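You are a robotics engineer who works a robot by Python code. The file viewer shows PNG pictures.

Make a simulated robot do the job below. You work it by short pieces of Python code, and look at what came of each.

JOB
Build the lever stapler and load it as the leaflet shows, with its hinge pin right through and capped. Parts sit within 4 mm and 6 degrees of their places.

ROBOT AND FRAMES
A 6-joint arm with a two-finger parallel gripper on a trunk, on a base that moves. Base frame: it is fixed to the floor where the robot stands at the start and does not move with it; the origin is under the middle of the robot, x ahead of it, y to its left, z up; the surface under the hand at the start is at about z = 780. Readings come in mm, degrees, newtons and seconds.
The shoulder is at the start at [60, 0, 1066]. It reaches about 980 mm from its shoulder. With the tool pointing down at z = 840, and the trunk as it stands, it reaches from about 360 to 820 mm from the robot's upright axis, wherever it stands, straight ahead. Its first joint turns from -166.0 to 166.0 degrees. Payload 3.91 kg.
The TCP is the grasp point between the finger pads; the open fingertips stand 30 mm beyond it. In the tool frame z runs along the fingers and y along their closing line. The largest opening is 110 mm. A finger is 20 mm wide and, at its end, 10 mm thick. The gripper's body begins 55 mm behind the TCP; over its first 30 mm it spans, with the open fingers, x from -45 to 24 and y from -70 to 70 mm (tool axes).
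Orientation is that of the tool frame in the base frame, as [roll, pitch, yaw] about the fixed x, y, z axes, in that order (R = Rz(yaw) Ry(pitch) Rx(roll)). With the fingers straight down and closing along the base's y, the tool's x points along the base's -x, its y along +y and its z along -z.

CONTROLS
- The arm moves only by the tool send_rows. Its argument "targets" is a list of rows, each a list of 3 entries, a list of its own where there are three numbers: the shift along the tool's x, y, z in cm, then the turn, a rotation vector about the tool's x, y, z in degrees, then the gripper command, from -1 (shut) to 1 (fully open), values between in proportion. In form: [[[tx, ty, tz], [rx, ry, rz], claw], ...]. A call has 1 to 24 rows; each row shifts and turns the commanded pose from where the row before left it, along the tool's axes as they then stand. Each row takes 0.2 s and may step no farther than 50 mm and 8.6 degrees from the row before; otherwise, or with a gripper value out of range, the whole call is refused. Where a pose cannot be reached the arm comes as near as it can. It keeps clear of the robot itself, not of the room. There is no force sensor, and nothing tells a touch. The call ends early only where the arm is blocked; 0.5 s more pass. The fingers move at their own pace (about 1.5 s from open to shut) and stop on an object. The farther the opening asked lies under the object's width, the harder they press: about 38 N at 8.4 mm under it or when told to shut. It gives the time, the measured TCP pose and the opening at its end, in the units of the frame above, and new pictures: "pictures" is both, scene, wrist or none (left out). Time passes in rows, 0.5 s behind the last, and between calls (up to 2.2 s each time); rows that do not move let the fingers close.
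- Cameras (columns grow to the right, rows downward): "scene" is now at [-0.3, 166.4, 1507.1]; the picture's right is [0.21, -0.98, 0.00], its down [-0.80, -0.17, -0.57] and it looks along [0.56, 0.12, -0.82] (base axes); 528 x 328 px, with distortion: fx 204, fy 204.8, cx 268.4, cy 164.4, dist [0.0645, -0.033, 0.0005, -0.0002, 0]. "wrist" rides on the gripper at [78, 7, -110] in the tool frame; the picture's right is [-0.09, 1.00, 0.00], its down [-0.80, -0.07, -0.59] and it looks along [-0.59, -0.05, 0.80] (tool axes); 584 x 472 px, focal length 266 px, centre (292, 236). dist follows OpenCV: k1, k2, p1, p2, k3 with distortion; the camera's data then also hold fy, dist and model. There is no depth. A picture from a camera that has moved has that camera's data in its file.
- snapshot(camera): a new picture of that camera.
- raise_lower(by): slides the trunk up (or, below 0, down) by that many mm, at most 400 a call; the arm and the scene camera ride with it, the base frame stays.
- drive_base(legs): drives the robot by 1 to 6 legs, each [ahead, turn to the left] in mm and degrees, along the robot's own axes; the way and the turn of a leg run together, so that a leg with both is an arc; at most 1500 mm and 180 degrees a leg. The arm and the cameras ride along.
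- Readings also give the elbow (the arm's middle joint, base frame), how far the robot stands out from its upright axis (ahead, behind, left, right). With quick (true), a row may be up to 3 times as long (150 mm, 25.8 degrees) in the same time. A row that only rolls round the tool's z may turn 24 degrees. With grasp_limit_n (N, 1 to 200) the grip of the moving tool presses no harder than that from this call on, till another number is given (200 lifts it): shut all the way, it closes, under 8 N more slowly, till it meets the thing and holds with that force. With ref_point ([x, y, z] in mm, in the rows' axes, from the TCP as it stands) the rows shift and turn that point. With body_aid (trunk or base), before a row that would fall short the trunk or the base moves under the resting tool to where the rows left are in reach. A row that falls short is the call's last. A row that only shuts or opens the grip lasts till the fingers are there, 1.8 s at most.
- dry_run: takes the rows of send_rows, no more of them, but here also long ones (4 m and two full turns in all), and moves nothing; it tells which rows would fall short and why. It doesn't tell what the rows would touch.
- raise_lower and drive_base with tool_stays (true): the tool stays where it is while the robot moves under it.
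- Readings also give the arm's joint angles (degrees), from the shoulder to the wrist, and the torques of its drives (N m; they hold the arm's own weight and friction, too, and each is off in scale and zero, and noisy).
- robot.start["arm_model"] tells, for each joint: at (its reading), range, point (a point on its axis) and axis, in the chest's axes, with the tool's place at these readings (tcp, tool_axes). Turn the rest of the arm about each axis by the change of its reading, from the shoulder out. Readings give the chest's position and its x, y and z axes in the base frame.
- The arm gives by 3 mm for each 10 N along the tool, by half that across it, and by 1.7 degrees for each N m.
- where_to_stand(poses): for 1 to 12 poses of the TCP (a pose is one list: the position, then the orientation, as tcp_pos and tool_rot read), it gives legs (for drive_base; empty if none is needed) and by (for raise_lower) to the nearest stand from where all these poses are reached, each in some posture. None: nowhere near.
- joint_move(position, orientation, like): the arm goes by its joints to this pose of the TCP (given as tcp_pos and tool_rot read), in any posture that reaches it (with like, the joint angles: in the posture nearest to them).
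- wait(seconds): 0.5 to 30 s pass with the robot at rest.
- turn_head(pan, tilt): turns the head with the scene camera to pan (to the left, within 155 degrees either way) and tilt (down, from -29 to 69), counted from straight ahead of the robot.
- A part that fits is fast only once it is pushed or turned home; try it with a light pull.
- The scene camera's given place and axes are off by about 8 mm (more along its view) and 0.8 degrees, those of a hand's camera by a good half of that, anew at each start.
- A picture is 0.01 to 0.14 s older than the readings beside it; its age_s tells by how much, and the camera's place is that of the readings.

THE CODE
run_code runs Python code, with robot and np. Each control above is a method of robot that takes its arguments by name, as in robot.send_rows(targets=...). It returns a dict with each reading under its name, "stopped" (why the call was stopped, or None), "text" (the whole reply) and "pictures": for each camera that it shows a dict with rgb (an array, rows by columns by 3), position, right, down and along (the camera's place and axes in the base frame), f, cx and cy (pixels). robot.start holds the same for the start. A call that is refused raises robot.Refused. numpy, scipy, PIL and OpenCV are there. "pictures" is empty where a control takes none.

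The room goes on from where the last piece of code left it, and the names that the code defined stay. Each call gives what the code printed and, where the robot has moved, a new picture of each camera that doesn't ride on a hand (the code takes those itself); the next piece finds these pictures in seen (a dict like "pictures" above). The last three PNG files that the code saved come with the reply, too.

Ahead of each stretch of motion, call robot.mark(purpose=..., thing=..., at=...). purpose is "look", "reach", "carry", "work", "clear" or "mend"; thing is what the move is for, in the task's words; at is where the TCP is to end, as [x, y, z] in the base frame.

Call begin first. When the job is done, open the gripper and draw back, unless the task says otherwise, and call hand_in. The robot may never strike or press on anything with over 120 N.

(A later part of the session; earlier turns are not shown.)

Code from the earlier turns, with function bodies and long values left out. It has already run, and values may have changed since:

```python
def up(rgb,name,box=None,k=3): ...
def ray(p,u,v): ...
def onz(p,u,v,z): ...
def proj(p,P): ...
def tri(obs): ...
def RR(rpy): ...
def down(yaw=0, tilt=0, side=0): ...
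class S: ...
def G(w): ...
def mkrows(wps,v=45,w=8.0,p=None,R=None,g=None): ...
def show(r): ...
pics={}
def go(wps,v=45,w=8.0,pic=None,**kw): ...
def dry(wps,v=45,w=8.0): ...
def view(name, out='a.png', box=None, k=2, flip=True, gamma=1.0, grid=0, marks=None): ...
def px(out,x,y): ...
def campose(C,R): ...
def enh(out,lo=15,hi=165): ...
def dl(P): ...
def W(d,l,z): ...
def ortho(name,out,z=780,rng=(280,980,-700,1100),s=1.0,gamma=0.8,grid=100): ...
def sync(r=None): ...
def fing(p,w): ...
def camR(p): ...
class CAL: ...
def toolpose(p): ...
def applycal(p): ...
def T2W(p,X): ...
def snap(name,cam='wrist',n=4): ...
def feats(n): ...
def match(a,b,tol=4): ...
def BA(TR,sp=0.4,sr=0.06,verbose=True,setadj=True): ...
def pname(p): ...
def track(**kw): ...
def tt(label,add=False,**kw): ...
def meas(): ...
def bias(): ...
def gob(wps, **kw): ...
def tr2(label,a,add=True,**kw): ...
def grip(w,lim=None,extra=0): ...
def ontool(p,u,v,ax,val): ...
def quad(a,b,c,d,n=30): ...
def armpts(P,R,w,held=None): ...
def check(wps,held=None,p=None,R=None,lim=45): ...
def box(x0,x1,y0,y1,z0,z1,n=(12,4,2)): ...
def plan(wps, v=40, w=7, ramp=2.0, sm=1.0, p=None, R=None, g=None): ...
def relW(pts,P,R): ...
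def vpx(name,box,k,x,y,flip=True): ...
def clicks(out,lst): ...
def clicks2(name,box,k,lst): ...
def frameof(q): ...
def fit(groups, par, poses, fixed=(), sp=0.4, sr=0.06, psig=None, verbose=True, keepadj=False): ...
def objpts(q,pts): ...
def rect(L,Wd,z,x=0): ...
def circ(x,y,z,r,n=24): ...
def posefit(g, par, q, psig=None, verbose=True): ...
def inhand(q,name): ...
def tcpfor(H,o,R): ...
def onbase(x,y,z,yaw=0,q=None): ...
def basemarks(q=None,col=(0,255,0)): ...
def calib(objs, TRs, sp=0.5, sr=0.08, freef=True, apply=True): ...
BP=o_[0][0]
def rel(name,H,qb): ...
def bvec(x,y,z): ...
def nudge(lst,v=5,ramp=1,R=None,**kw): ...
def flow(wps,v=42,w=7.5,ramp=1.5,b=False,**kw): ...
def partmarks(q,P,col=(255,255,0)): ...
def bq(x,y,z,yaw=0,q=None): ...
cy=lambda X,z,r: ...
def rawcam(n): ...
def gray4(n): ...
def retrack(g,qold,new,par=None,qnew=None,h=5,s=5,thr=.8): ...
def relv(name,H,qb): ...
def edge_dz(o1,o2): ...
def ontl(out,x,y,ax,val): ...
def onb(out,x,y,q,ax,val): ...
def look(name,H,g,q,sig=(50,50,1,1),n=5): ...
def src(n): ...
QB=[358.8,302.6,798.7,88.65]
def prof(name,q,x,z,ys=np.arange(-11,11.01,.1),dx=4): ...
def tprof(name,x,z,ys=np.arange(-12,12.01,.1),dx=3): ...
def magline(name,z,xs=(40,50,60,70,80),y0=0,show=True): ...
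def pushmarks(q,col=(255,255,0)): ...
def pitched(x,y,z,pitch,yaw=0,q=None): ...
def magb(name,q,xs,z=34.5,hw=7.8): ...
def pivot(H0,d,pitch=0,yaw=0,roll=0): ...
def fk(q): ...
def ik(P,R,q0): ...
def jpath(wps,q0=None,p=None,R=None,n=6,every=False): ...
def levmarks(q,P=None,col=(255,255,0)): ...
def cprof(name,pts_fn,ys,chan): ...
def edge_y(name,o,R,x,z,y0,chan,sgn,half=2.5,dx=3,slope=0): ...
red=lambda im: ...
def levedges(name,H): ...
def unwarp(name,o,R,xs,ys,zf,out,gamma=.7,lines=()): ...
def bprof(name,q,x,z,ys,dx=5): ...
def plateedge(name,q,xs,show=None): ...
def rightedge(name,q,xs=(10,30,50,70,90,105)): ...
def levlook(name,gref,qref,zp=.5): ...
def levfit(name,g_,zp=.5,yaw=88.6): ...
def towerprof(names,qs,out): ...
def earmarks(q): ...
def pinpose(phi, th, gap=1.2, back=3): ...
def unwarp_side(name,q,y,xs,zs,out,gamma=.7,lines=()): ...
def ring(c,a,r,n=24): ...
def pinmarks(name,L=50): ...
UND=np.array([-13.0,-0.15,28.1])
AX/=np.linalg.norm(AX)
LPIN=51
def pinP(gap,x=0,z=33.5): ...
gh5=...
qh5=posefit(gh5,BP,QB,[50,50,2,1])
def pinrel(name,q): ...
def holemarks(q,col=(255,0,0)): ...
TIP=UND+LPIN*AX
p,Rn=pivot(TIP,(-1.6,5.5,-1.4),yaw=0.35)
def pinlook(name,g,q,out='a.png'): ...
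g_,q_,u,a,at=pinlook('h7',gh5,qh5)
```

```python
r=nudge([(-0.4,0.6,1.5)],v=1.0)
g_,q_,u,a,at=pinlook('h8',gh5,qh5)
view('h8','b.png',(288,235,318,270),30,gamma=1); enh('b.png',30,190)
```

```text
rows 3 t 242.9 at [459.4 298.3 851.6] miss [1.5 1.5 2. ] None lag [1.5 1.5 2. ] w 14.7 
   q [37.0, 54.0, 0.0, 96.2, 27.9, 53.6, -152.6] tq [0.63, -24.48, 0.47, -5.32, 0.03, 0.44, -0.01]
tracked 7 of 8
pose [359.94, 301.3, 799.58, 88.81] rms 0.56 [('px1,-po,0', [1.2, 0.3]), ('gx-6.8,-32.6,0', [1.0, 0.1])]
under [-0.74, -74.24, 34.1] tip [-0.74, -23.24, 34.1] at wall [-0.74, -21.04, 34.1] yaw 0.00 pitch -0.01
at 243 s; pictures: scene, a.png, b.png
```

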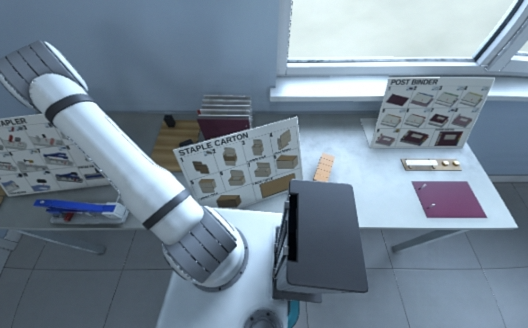

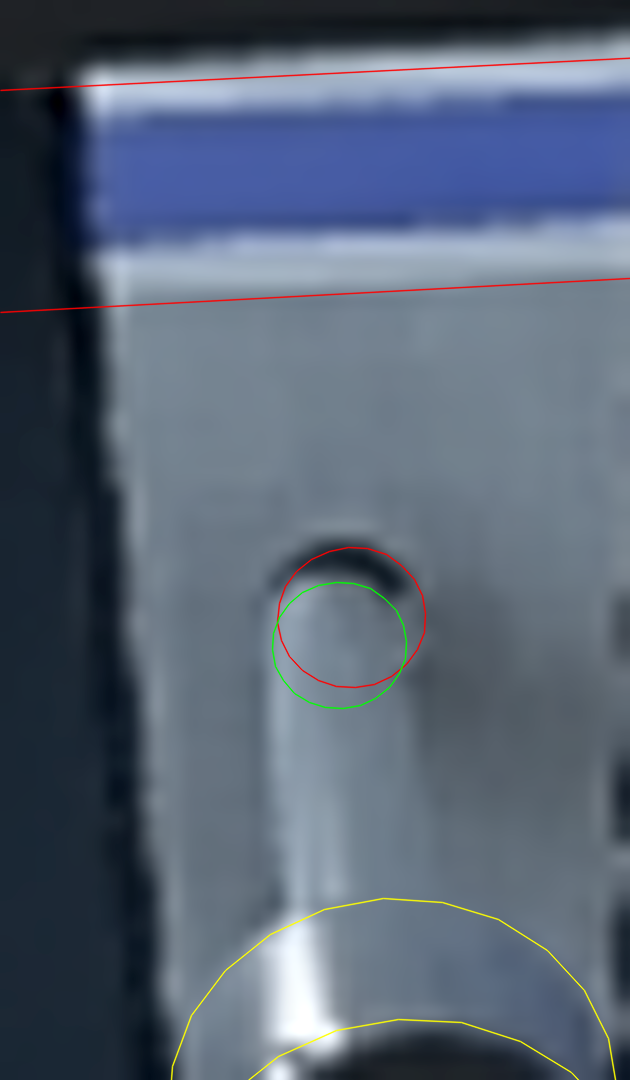

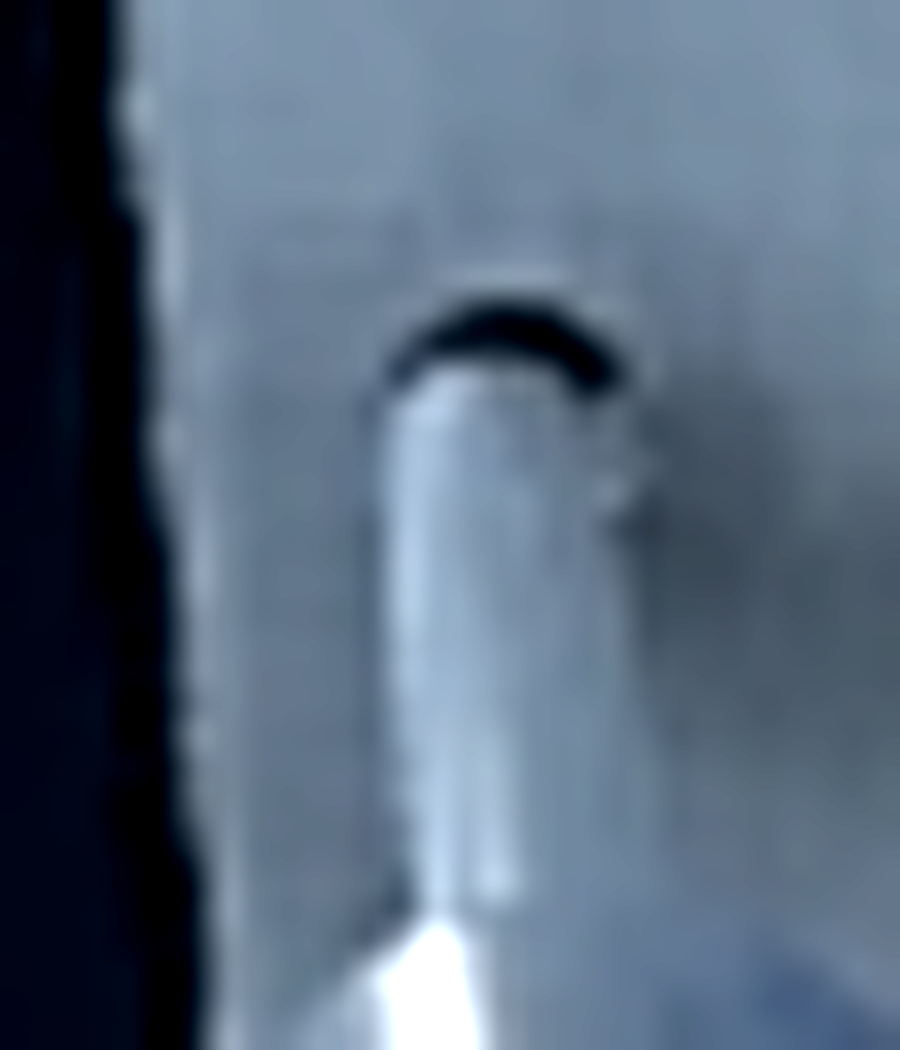

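```python
robot.mark(purpose='work',thing='hinge pin',at=pinP(-LPIN).tolist())
r=nudge([(0.1,7,-0.1)],v=2.2)
g_,q_,u,a,at=pinlook('h9',gh5,qh5); print(r['tool_rot'],np.round(S.R.as_euler('xyz',degrees=True),1))
view('h9','b.png',(288,235,318,270),30,gamma=1); enh('b.png',30,190)
```

```text
rows 5 t 244.0 at [455.3 296.8 849.8] miss [ 4.4 -0.2  0.3] None lag [ 4.4 -0.2  0.3] w 14.7 
   q [36.7, 53.6, 0.0, 97.0, 28.0, 52.9, -152.7] tq [-1.78, -22.36, 0.49, -4.23, 0.54, 1.17, -0.01]
tracked 7 of 8
pose [362.01, 299.15, 798.63, 88.91] rms 0.46 [('px1,-po,0', [1.4, -0.2])]
under [-0.24, -68.19, 33.04] tip [-0.09, -17.19, 32.68] at wall [-0.1, -21.04, 32.71] yaw -0.17 pitch -0.41
[-179.6, 29.3, 18.1] [180.   29.9  18. ]
at 244 s; pictures: scene, a.png, b.png
```

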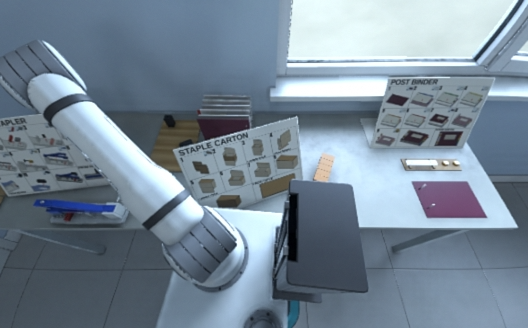

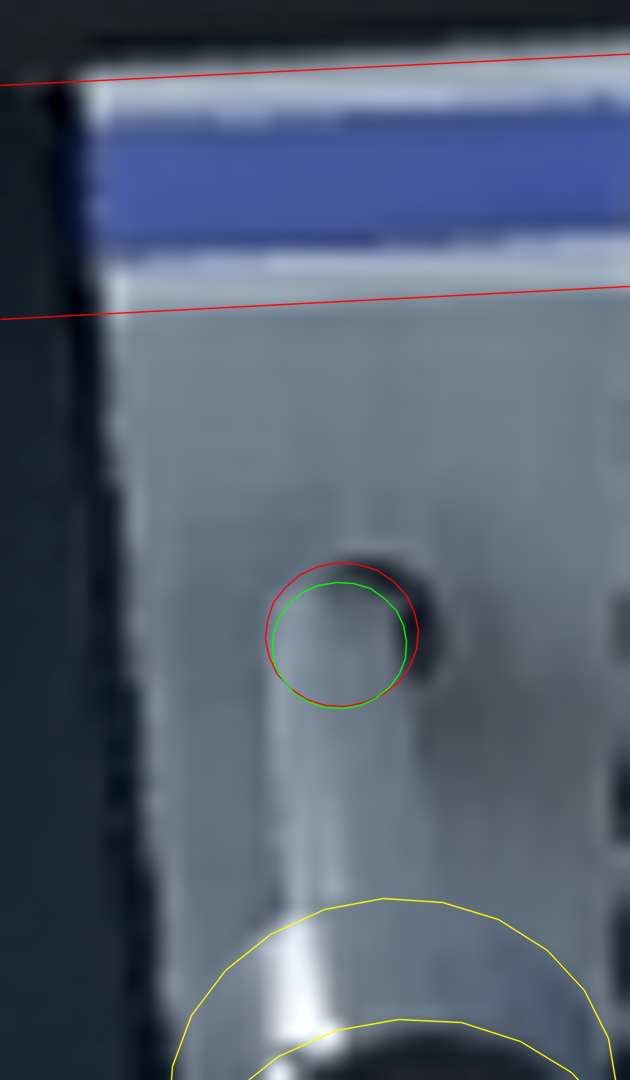

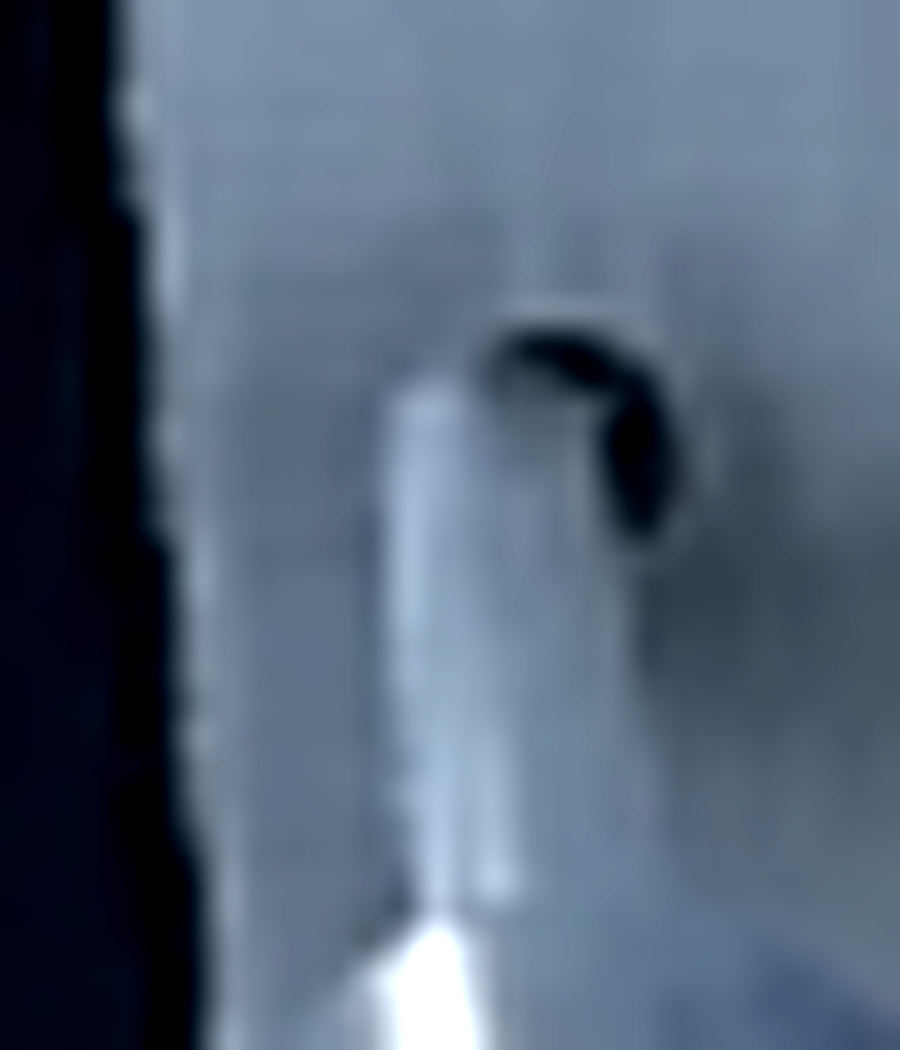

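```python
r=nudge([(0.3,-1.6,0),(1.3,-1.6,0.1)],v=0.8)
g_,q_,u,a,at=pinlook('h10',gh5,qh5); print(r['tool_rot'],np.round(S.R.as_euler('xyz',degrees=True),1))
view('h10','b.png',(288,235,318,270),30,gamma=1); enh('b.png',30,190)
```

```text
rows 5 t 245.2 at [454.5 299.1 850.6] miss [2.  0.8 1. ] None lag [2.  0.8 1. ] w 14.7 
   q [36.6, 53.8, 0.0, 96.7, 28.2, 53.2, -152.6] tq [0.63, -23.42, 0.45, -5.27, 0.08, 0.4, -0.01]
tracked 7 of 8
pose [360.1, 301.66, 798.85, 88.92] rms 0.38 []
under [-0.55, -69.22, 33.77] tip [-0.42, -18.22, 33.64] at wall [-0.43, -21.04, 33.64] yaw -0.14 pitch -0.15
[-179.7, 29.7, 18.0] [180.   29.9  18. ]
at 245 s; pictures: scene, a.png, b.png
```

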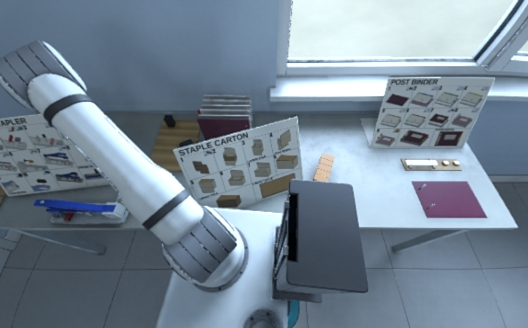

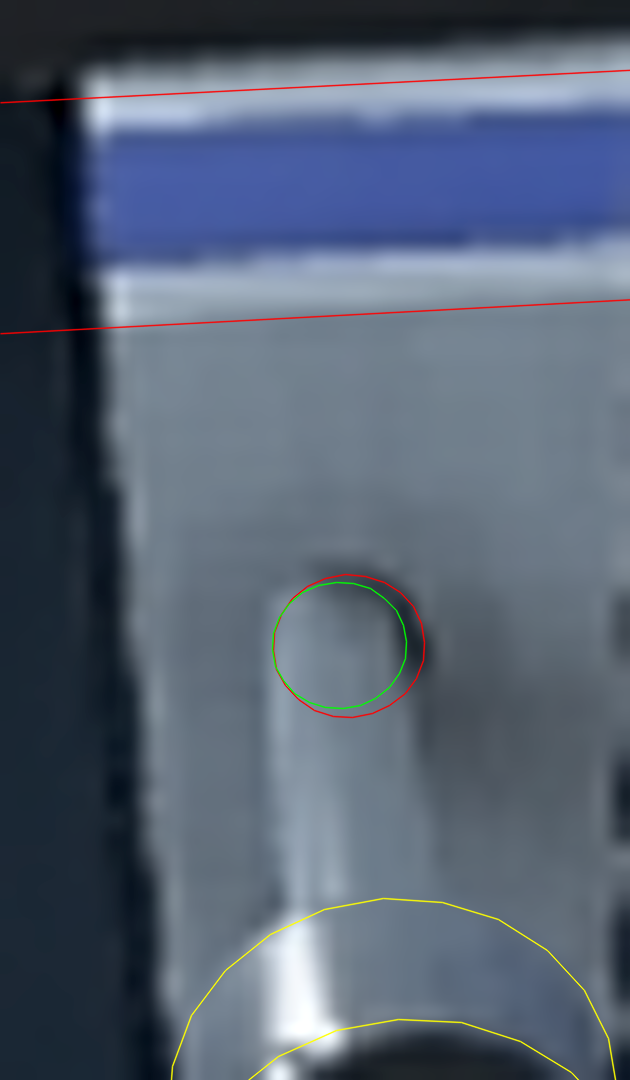

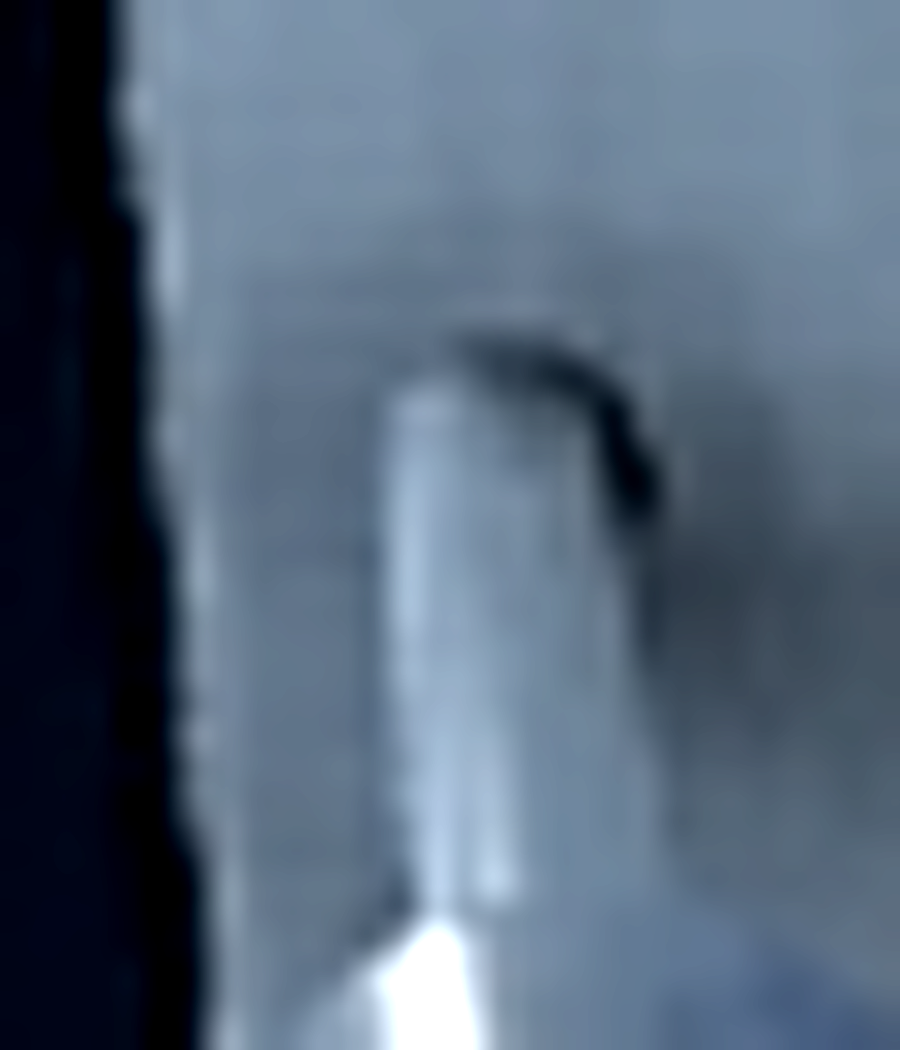

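```python
r=nudge([(0.6,0.8,0.1),(0.8,4.5,0.2)],v=1.4)
g_,q_,u,a,at=pinlook('h11',gh5,qh5); print(r['tool_rot'],np.round(S.R.as_euler('xyz',degrees=True),1))
view('h11','b.png',(288,235,318,270),30,gamma=1); enh('b.png',30,190)
```

```text
rows 5 t 246.3 at [450.4 301.5 851.8] miss [2.4 2.2 2. ] None lag [2.4 2.2 2. ] w 14.7 
   q [36.0, 53.4, 0.0, 97.3, 28.4, 52.6, -152.4] tq [0.11, -24.88, 0.37, -5.57, 0.47, 0.71, 0.05]
tracked 8 of 8
pose [360.67, 302.58, 799.47, 88.87] rms 0.53 [('px0,-po,ph', [-0.9, 0.4]), ('gx+6.8,-32.6,13.4', [-1.4, -0.9])]
under [0.83, -64.58, 34.24] tip [0.8, -13.58, 33.93] at wall [0.8, -21.04, 33.98] yaw 0.03 pitch -0.35
[-179.7, 29.4, 18.2] [180.   29.9  18. ]
at 246 s; pictures: scene, a.png, b.png
```

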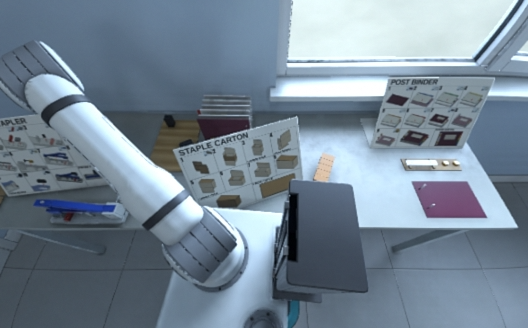

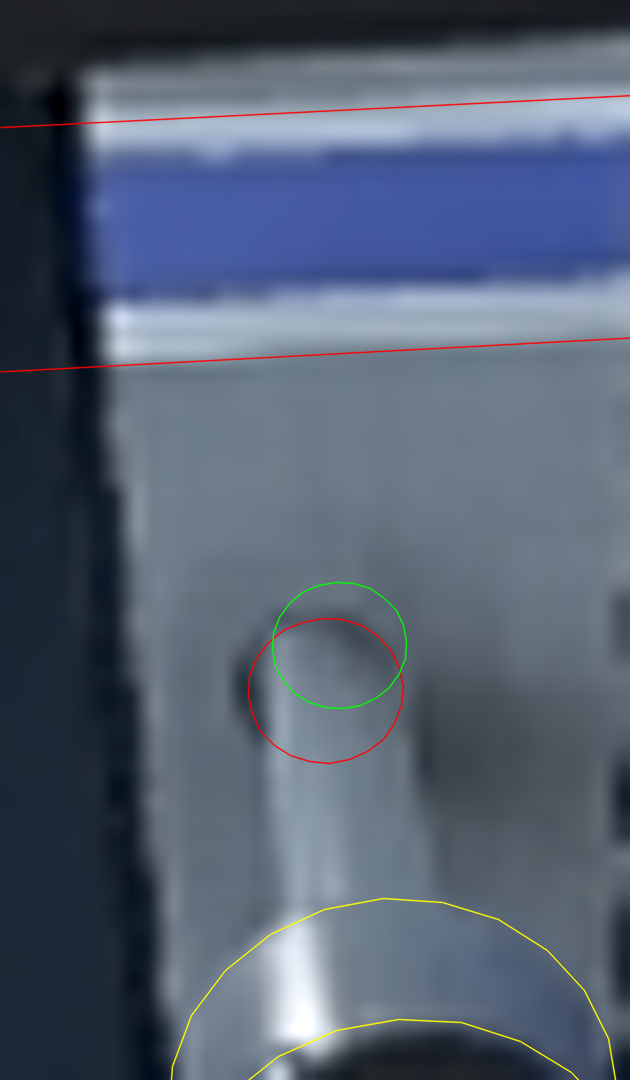

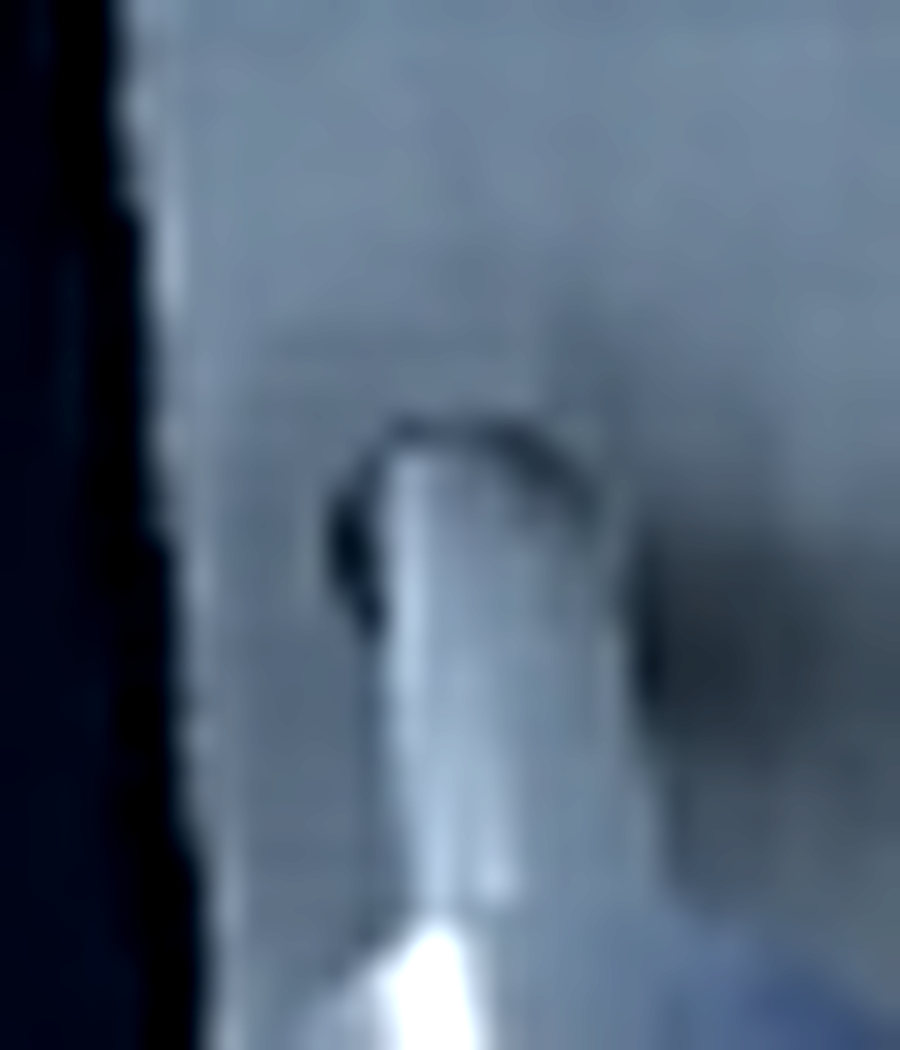

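```python
r=nudge([(-0.5,0.5,-0.3),(-0.6,8,-0.3)],v=1.8)
g_,q_,u,a,at=pinlook('h12',gh5,qh5); print(r['tool_rot'],np.round(S.R.as_euler('xyz',degrees=True),1))
view('h12','b.png',(40,190,330,300),4,gamma=.8)
```

```text
rows 6 t 247.9 at [440.5 300.1 850.6] miss [0.4 1.3 1.1] None lag [0.4 1.3 1.1] w 14.7 
   q [35.4, 53.1, 0.0, 98.5, 29.2, 51.9, -152.6] tq [0.14, -24.1, 0.45, -5.08, 0.08, 0.61, 0.06]
tracked 7 of 8
pose [360.33, 300.7, 798.89, 88.94] rms 0.51 [('px0,-po,ph', [-1.0, -0.2]), ('px1,-po,0', [1.0, 0.2])]
under [1.17, -54.95, 33.72] tip [1.33, -3.95, 33.55] at wall [1.27, -21.04, 33.61] yaw -0.18 pitch -0.20
[-179.6, 29.6, 18.0] [180.   29.9  18. ]
at 248 s; pictures: scene, a.png, b.png
```

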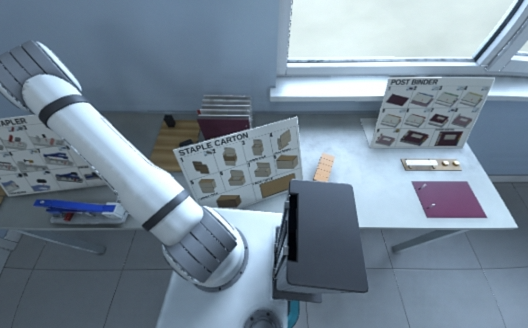

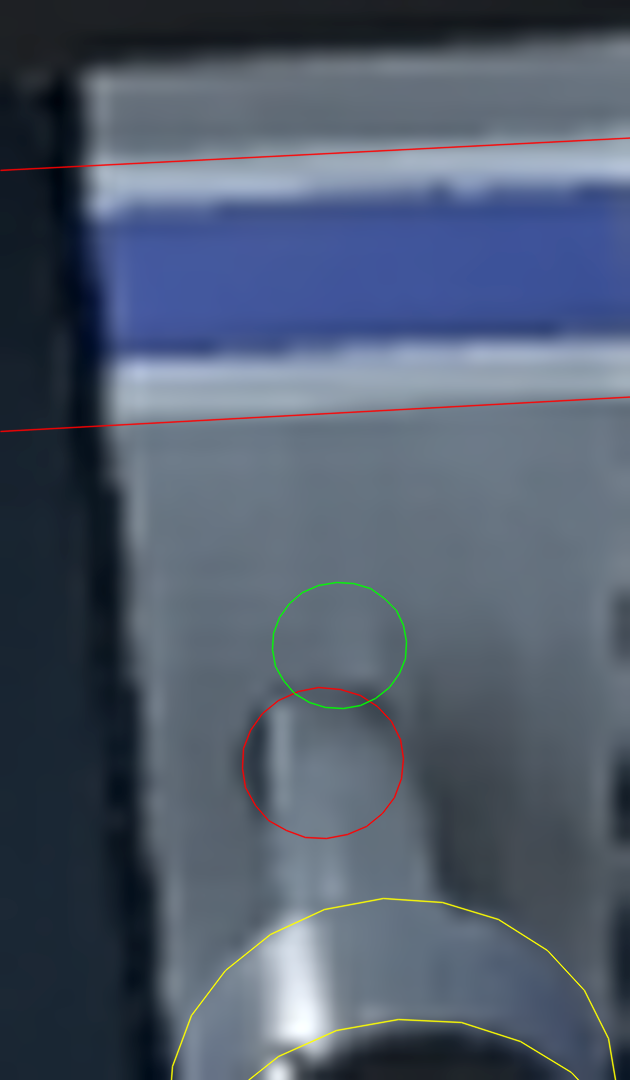

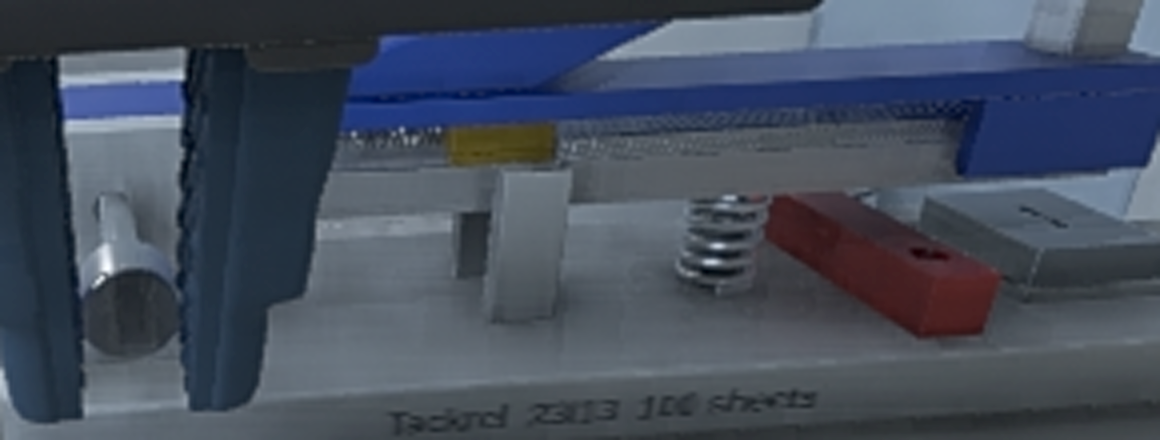

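```python
r=nudge([(-0.7,1.5,0),(-0.9,9,0)],v=2.5)
g_,q_,u,a,at=pinlook('h13',gh5,qh5); print(r['tool_rot'],np.round(S.R.as_euler('xyz',degrees=True),1))
```

```text
rows 5 t 249.4 at [431.1 298.7 849.8] miss [0.1 0.6 0.3] None lag [0.1 0.6 0.3] w 14.7 
   q [34.8, 52.7, 0.0, 99.7, 29.8, 51.3, -152.8] tq [1.04, -24.44, 0.41, -5.99, 0.31, 0.73, -0.01]
tracked 7 of 8
pose [359.25, 299.86, 798.26, 88.89] rms 0.38 []
under [0.43, -46.61, 33.6] tip [0.51, 4.39, 33.59] at wall [0.47, -21.04, 33.6] yaw -0.09 pitch -0.02
[-179.7, 29.7, 18.1] [180.   29.9  18. ]
at 249 s; pictures: scene, a.png
```

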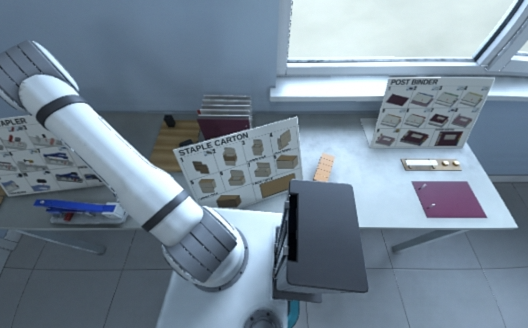

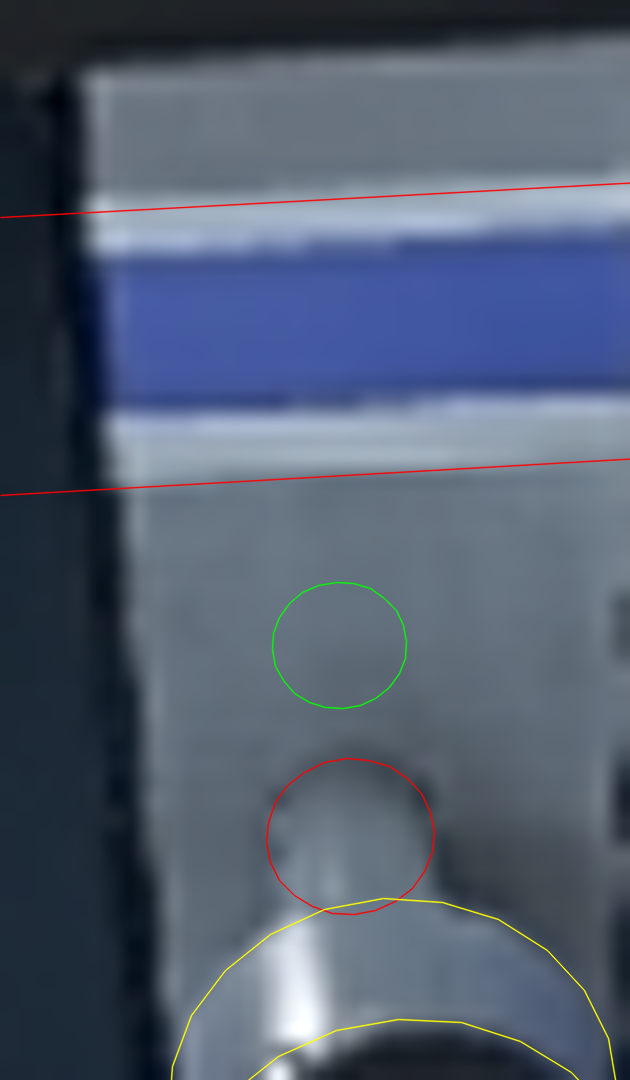

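```python
for st in (6,6,8):
    r=nudge([(-0.03,st,0)],v=3)
    tq=r['joint torques']
    if tq[0]<-0.9 or tq[5]>1.1: print('LOAD'); break
g_,q_,u,a,at=pinlook('h14',gh5,qh5); print(r['tool_rot'],np.round(S.R.as_euler('xyz',degrees=True),1))
view('h14','b.png',(40,170,350,300),4,gamma=.8)
```

```text
rows 4 t 250.2 at [427.2 298.7 850.7] miss [2.2 0.5 1.3] None lag [2.2 0.5 1.3] w 14.7 
   q [34.5, 52.2, 0.0, 100.6, 30.4, 50.5, -152.8] tq [0.14, -24.51, 0.54, -4.24, -0.16, 1.36, -0.07]
LOAD
tracked 7 of 8
pose [361.94, 298.96, 799.65, 89.01] rms 0.56 [('px0,-po,0', [1.5, -0.6])]
under [1.31, -40.08, 33.13] tip [1.77, 10.92, 32.98] at wall [1.48, -21.04, 33.08] yaw -0.52 pitch -0.17
[-179.6, 29.7, 17.8] [180.   29.9  18. ]
at 250 s; pictures: scene, a.png, b.png
```

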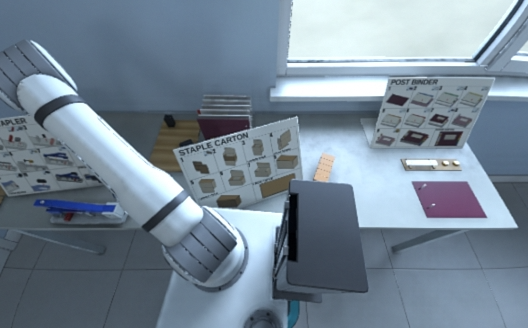

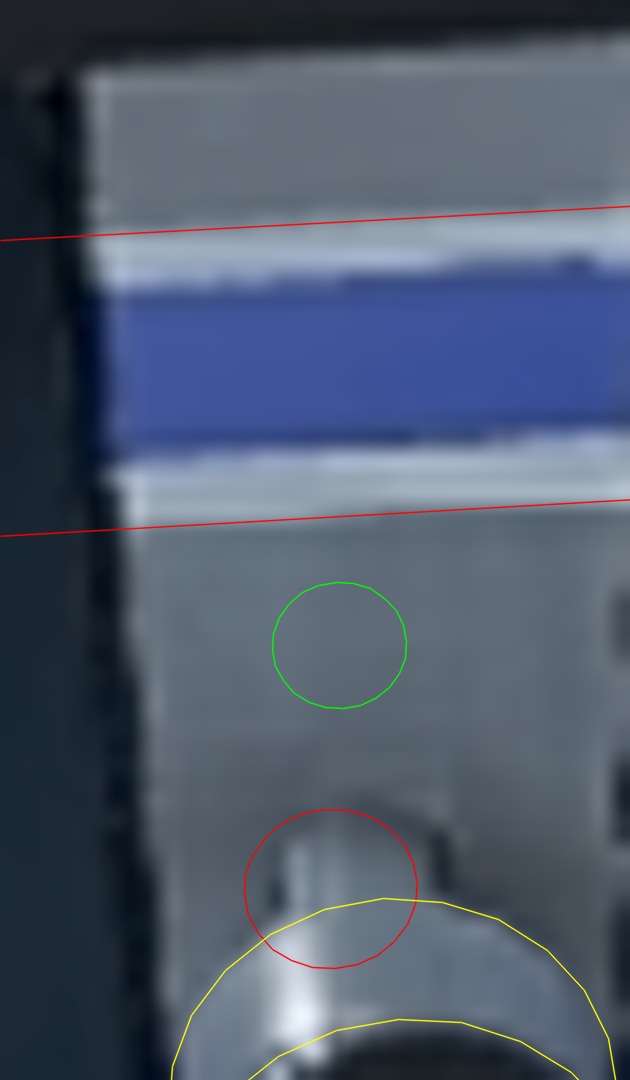

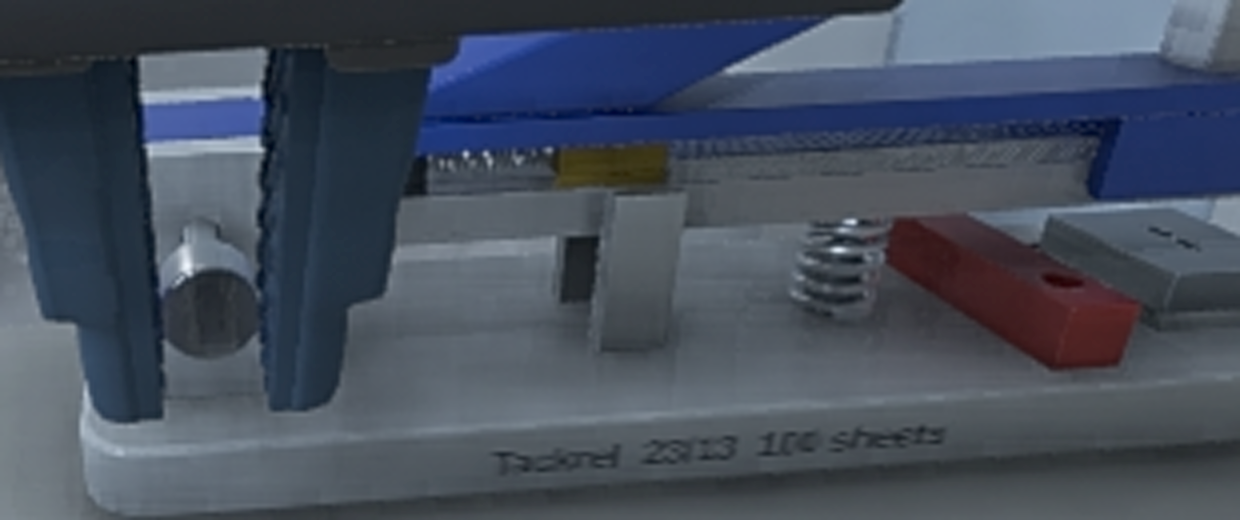

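```python
def wrench(dtq,q,pt_tool,show=True):
    # force (stapler axes) acting on the tool at pt_tool, from the change in drive torques
    idx=[0,1,3,4,5,6]; p0,R0=fk(q); P0=p0+R0.apply(pt_tool); J=[]
    for i in idx:
        qq=np.array(q,float); qq[i]+=.01; p,R=fk(qq); J.append(np.r_[(p+R.apply(pt_tool)-P0)/1000,(R*R0.inv()).as_rotvec()]/np.radians(.01))
    J=np.array(J); sg=np.array([.3,.5,.35,.1,.08,.05]); b=-np.array(dtq)[idx]
    F=np.linalg.lstsq(J[:,:3]/sg[:,None],b/sg,rcond=None)[0]; res=(J[:,:3]@F-b)/sg
    Rb=frameof(QB)[1]
    if show: print('F',np.round(Rb.inv().apply(F),1).tolist(),'res',np.round(res,1).tolist())
    return Rb.inv().apply(F)
free=np.array([0.75,-24.0,0.45,-5.3,0.06,0.41,-0.02])
for nm,q,tq in [('h9',[36.7,53.6,0,97,28,52.9,-152.7],[-1.78,-22.36,0.49,-4.23,0.54,1.17,-0.01]),('h11',[36,53.4,0,97.3,28.4,52.6,-152.4],[0.11,-24.88,0.37,-5.57,0.47,0.71,0.05]),('h12',[35.4,53.1,0,98.5,29.2,51.9,-152.6],[0.14,-24.1,0.45,-5.08,0.08,0.61,0.06]),('h13',[34.8,52.7,0,99.7,29.8,51.3,-152.8],[1.04,-24.44,0.41,-5.99,0.31,0.73,-0.01]),('h14',S.last['joint angles'],S.last['joint torques'])]:
    print(nm,end=' '); wrench(np.array(tq)-free,q,UND+45*AX)
view('h14','a.png',(280,205,320,260),20,gamma=.9)
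view('h13','b.png',(280,205,320,260),20,gamma=.9)
```

```text
h9 F [-0.7, -5.4, 0.7] res [-0.4, 0.9, -1.4, -0.2, 0.3, -0.6]
h11 F [-1.1, -1.0, -1.7] res [-0.0, -0.1, 0.1, -0.1, 0.0, 0.2]
h12 F [-0.1, -1.0, -0.2] res [-0.5, -0.4, -0.1, -0.9, 0.1, 1.5]
h13 F [-0.3, 0.2, -2.4] res [0.8, 1.5, -0.7, 0.5, 0.4, -0.1]
h14 F [2.0, -1.8, -2.6] res [-0.5, -0.4, -0.2, -0.8, 0.1, 1.1]
at 250 s; pictures: a.png, b.png
```

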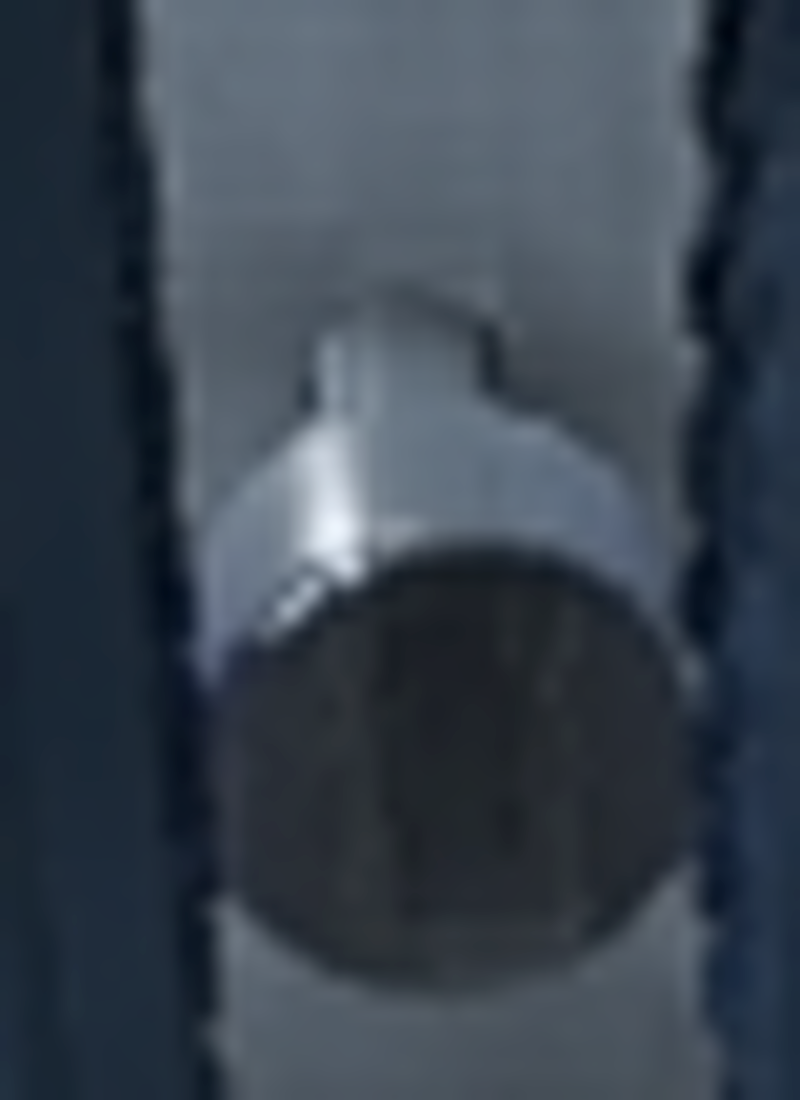

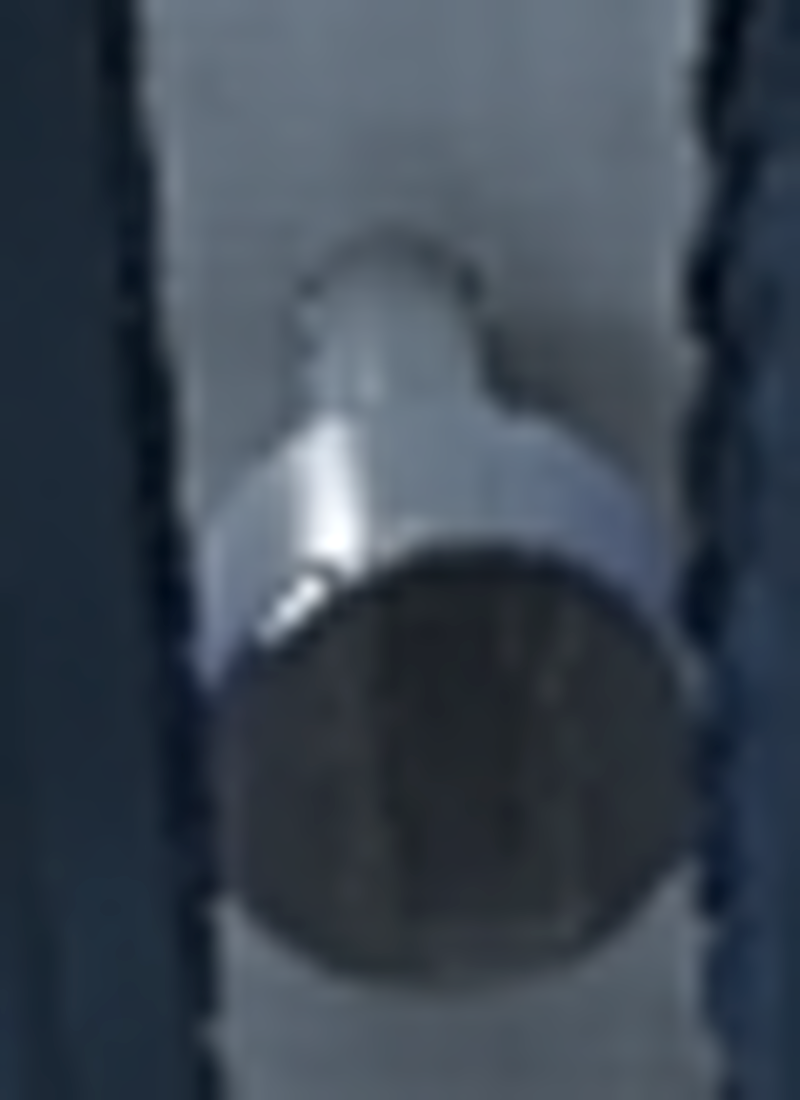

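```python
def feed(d,v=2.5):
    r=nudge(d,v=v,quiet=True); F=wrench(np.array(r['joint torques'])-free,r['joint angles'],UND+35*AX); t,R=meas(); o,Rb=frameof(QB)
    print('   under (by arm)',np.round(Rb.inv().apply(t+R.apply(UND)-o),1).tolist(),'cmd',np.round(Rb.inv().apply(S.p+S.R.apply(UND)-o),1).tolist()); return F
F=feed([(0.4,0.5,-0.6),(0.4,5,-0.6)],v=2)
snap('h15',n=5); view('h15','a.png',(280,205,320,260),20,gamma=.9)
```

```text
F [-0.8, -2.7, -0.5] res [-0.1, 0.1, -0.3, -0.6, 0.2, 1.5]
   under (by arm) [-1.6, -37.1, 35.4] cmd [-2.4, -36.0, 32.3]
at 251 s; pictures: scene, a.png
```

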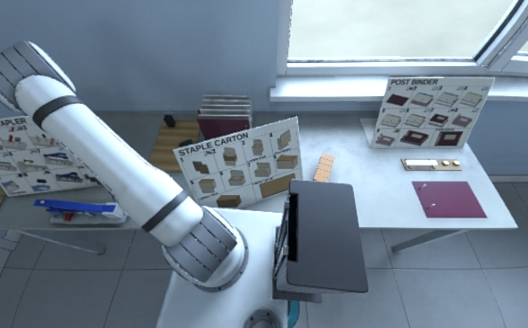

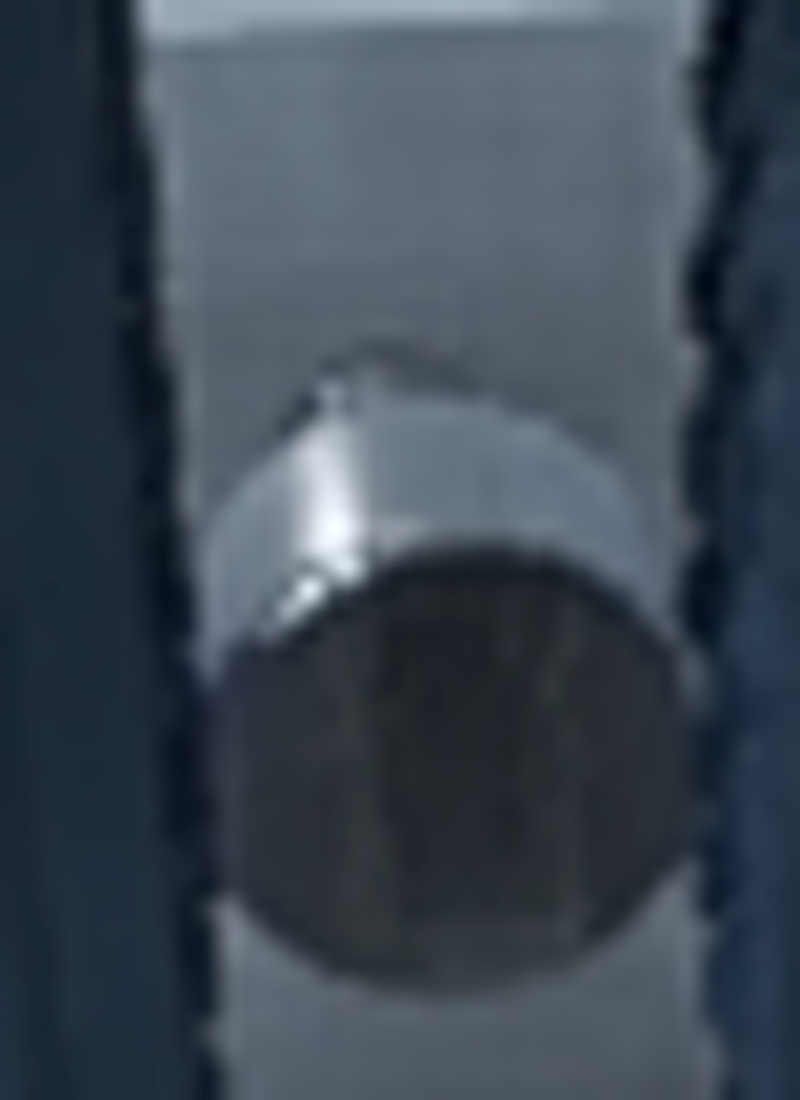

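```python
F=feed([(-0.2,5,0)],v=2)
snap('h16',n=5)
g_=retrack([x for x in gh5 if 'hz' not in x[3]],qh5,'h16',thr=.6)
view('h16','a.png',(280,205,320,285),13,gamma=.9)
view('h16','b.png',(0,160,260,290),4.5,gamma=.8)
```

```text
F [0.7, -0.8, 1.2] res [0.6, 0.0, 0.6, 0.5, -0.0, -0.0]
   under (by arm) [-1.9, -32.7, 34.5] cmd [-2.6, -31.0, 32.3]
tracked 7 of 8
at 252 s; pictures: scene, a.png, b.png
```

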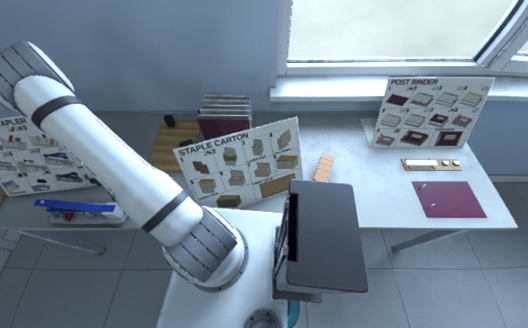

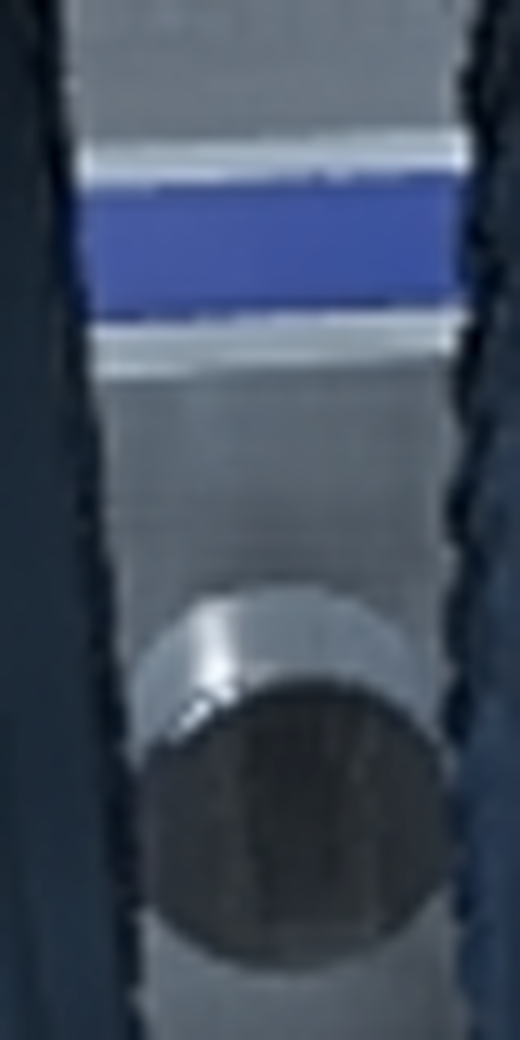

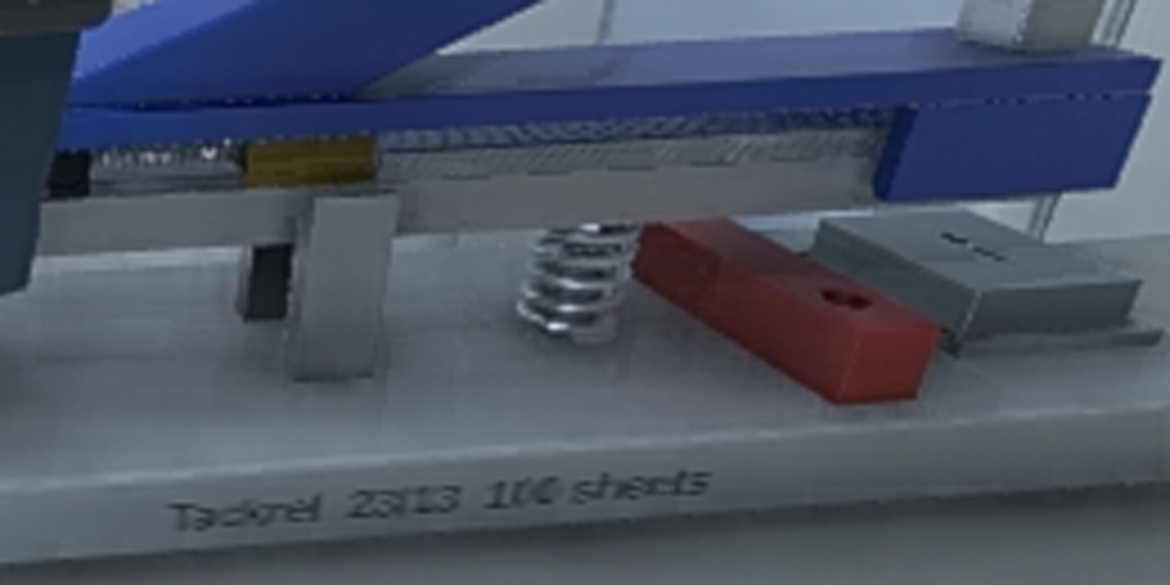

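```python
F=feed([(0,8,0.1)],v=3)
for i in range(3):
    if F[1]<-3.5: break
    F=feed([(0,1.8,0)],v=1.2)
snap('h17',n=5)
view('h17','a.png',(280,205,320,285),13,gamma=.9)
view('h17','b.png',(0,160,260,290),4.5,gamma=.8)
```

```text
F [2.5, -2.2, 0.4] res [0.0, 0.5, -0.6, -0.6, 0.3, 1.4]
   under (by arm) [-2.9, -25.8, 34.2] cmd [-2.6, -23.0, 32.4]
F [1.9, -2.7, -1.3] res [0.4, -0.2, 0.7, 0.2, -0.1, 0.5]
   under (by arm) [-1.5, -22.9, 33.0] cmd [-2.6, -21.2, 32.4]
F [0.5, -2.0, -0.8] res [-0.2, -0.6, 0.5, -0.5, -0.1, 1.2]
   under (by arm) [-1.5, -21.6, 33.2] cmd [-2.6, -19.4, 32.4]
F [1.7, -2.9, -2.9] res [-0.5, -0.7, 0.2, -0.3, -0.2, -0.1]
   under (by arm) [-0.9, -20.7, 33.3] cmd [-2.6, -17.6, 32.4]
at 256 s; pictures: scene, a.png, b.png
```

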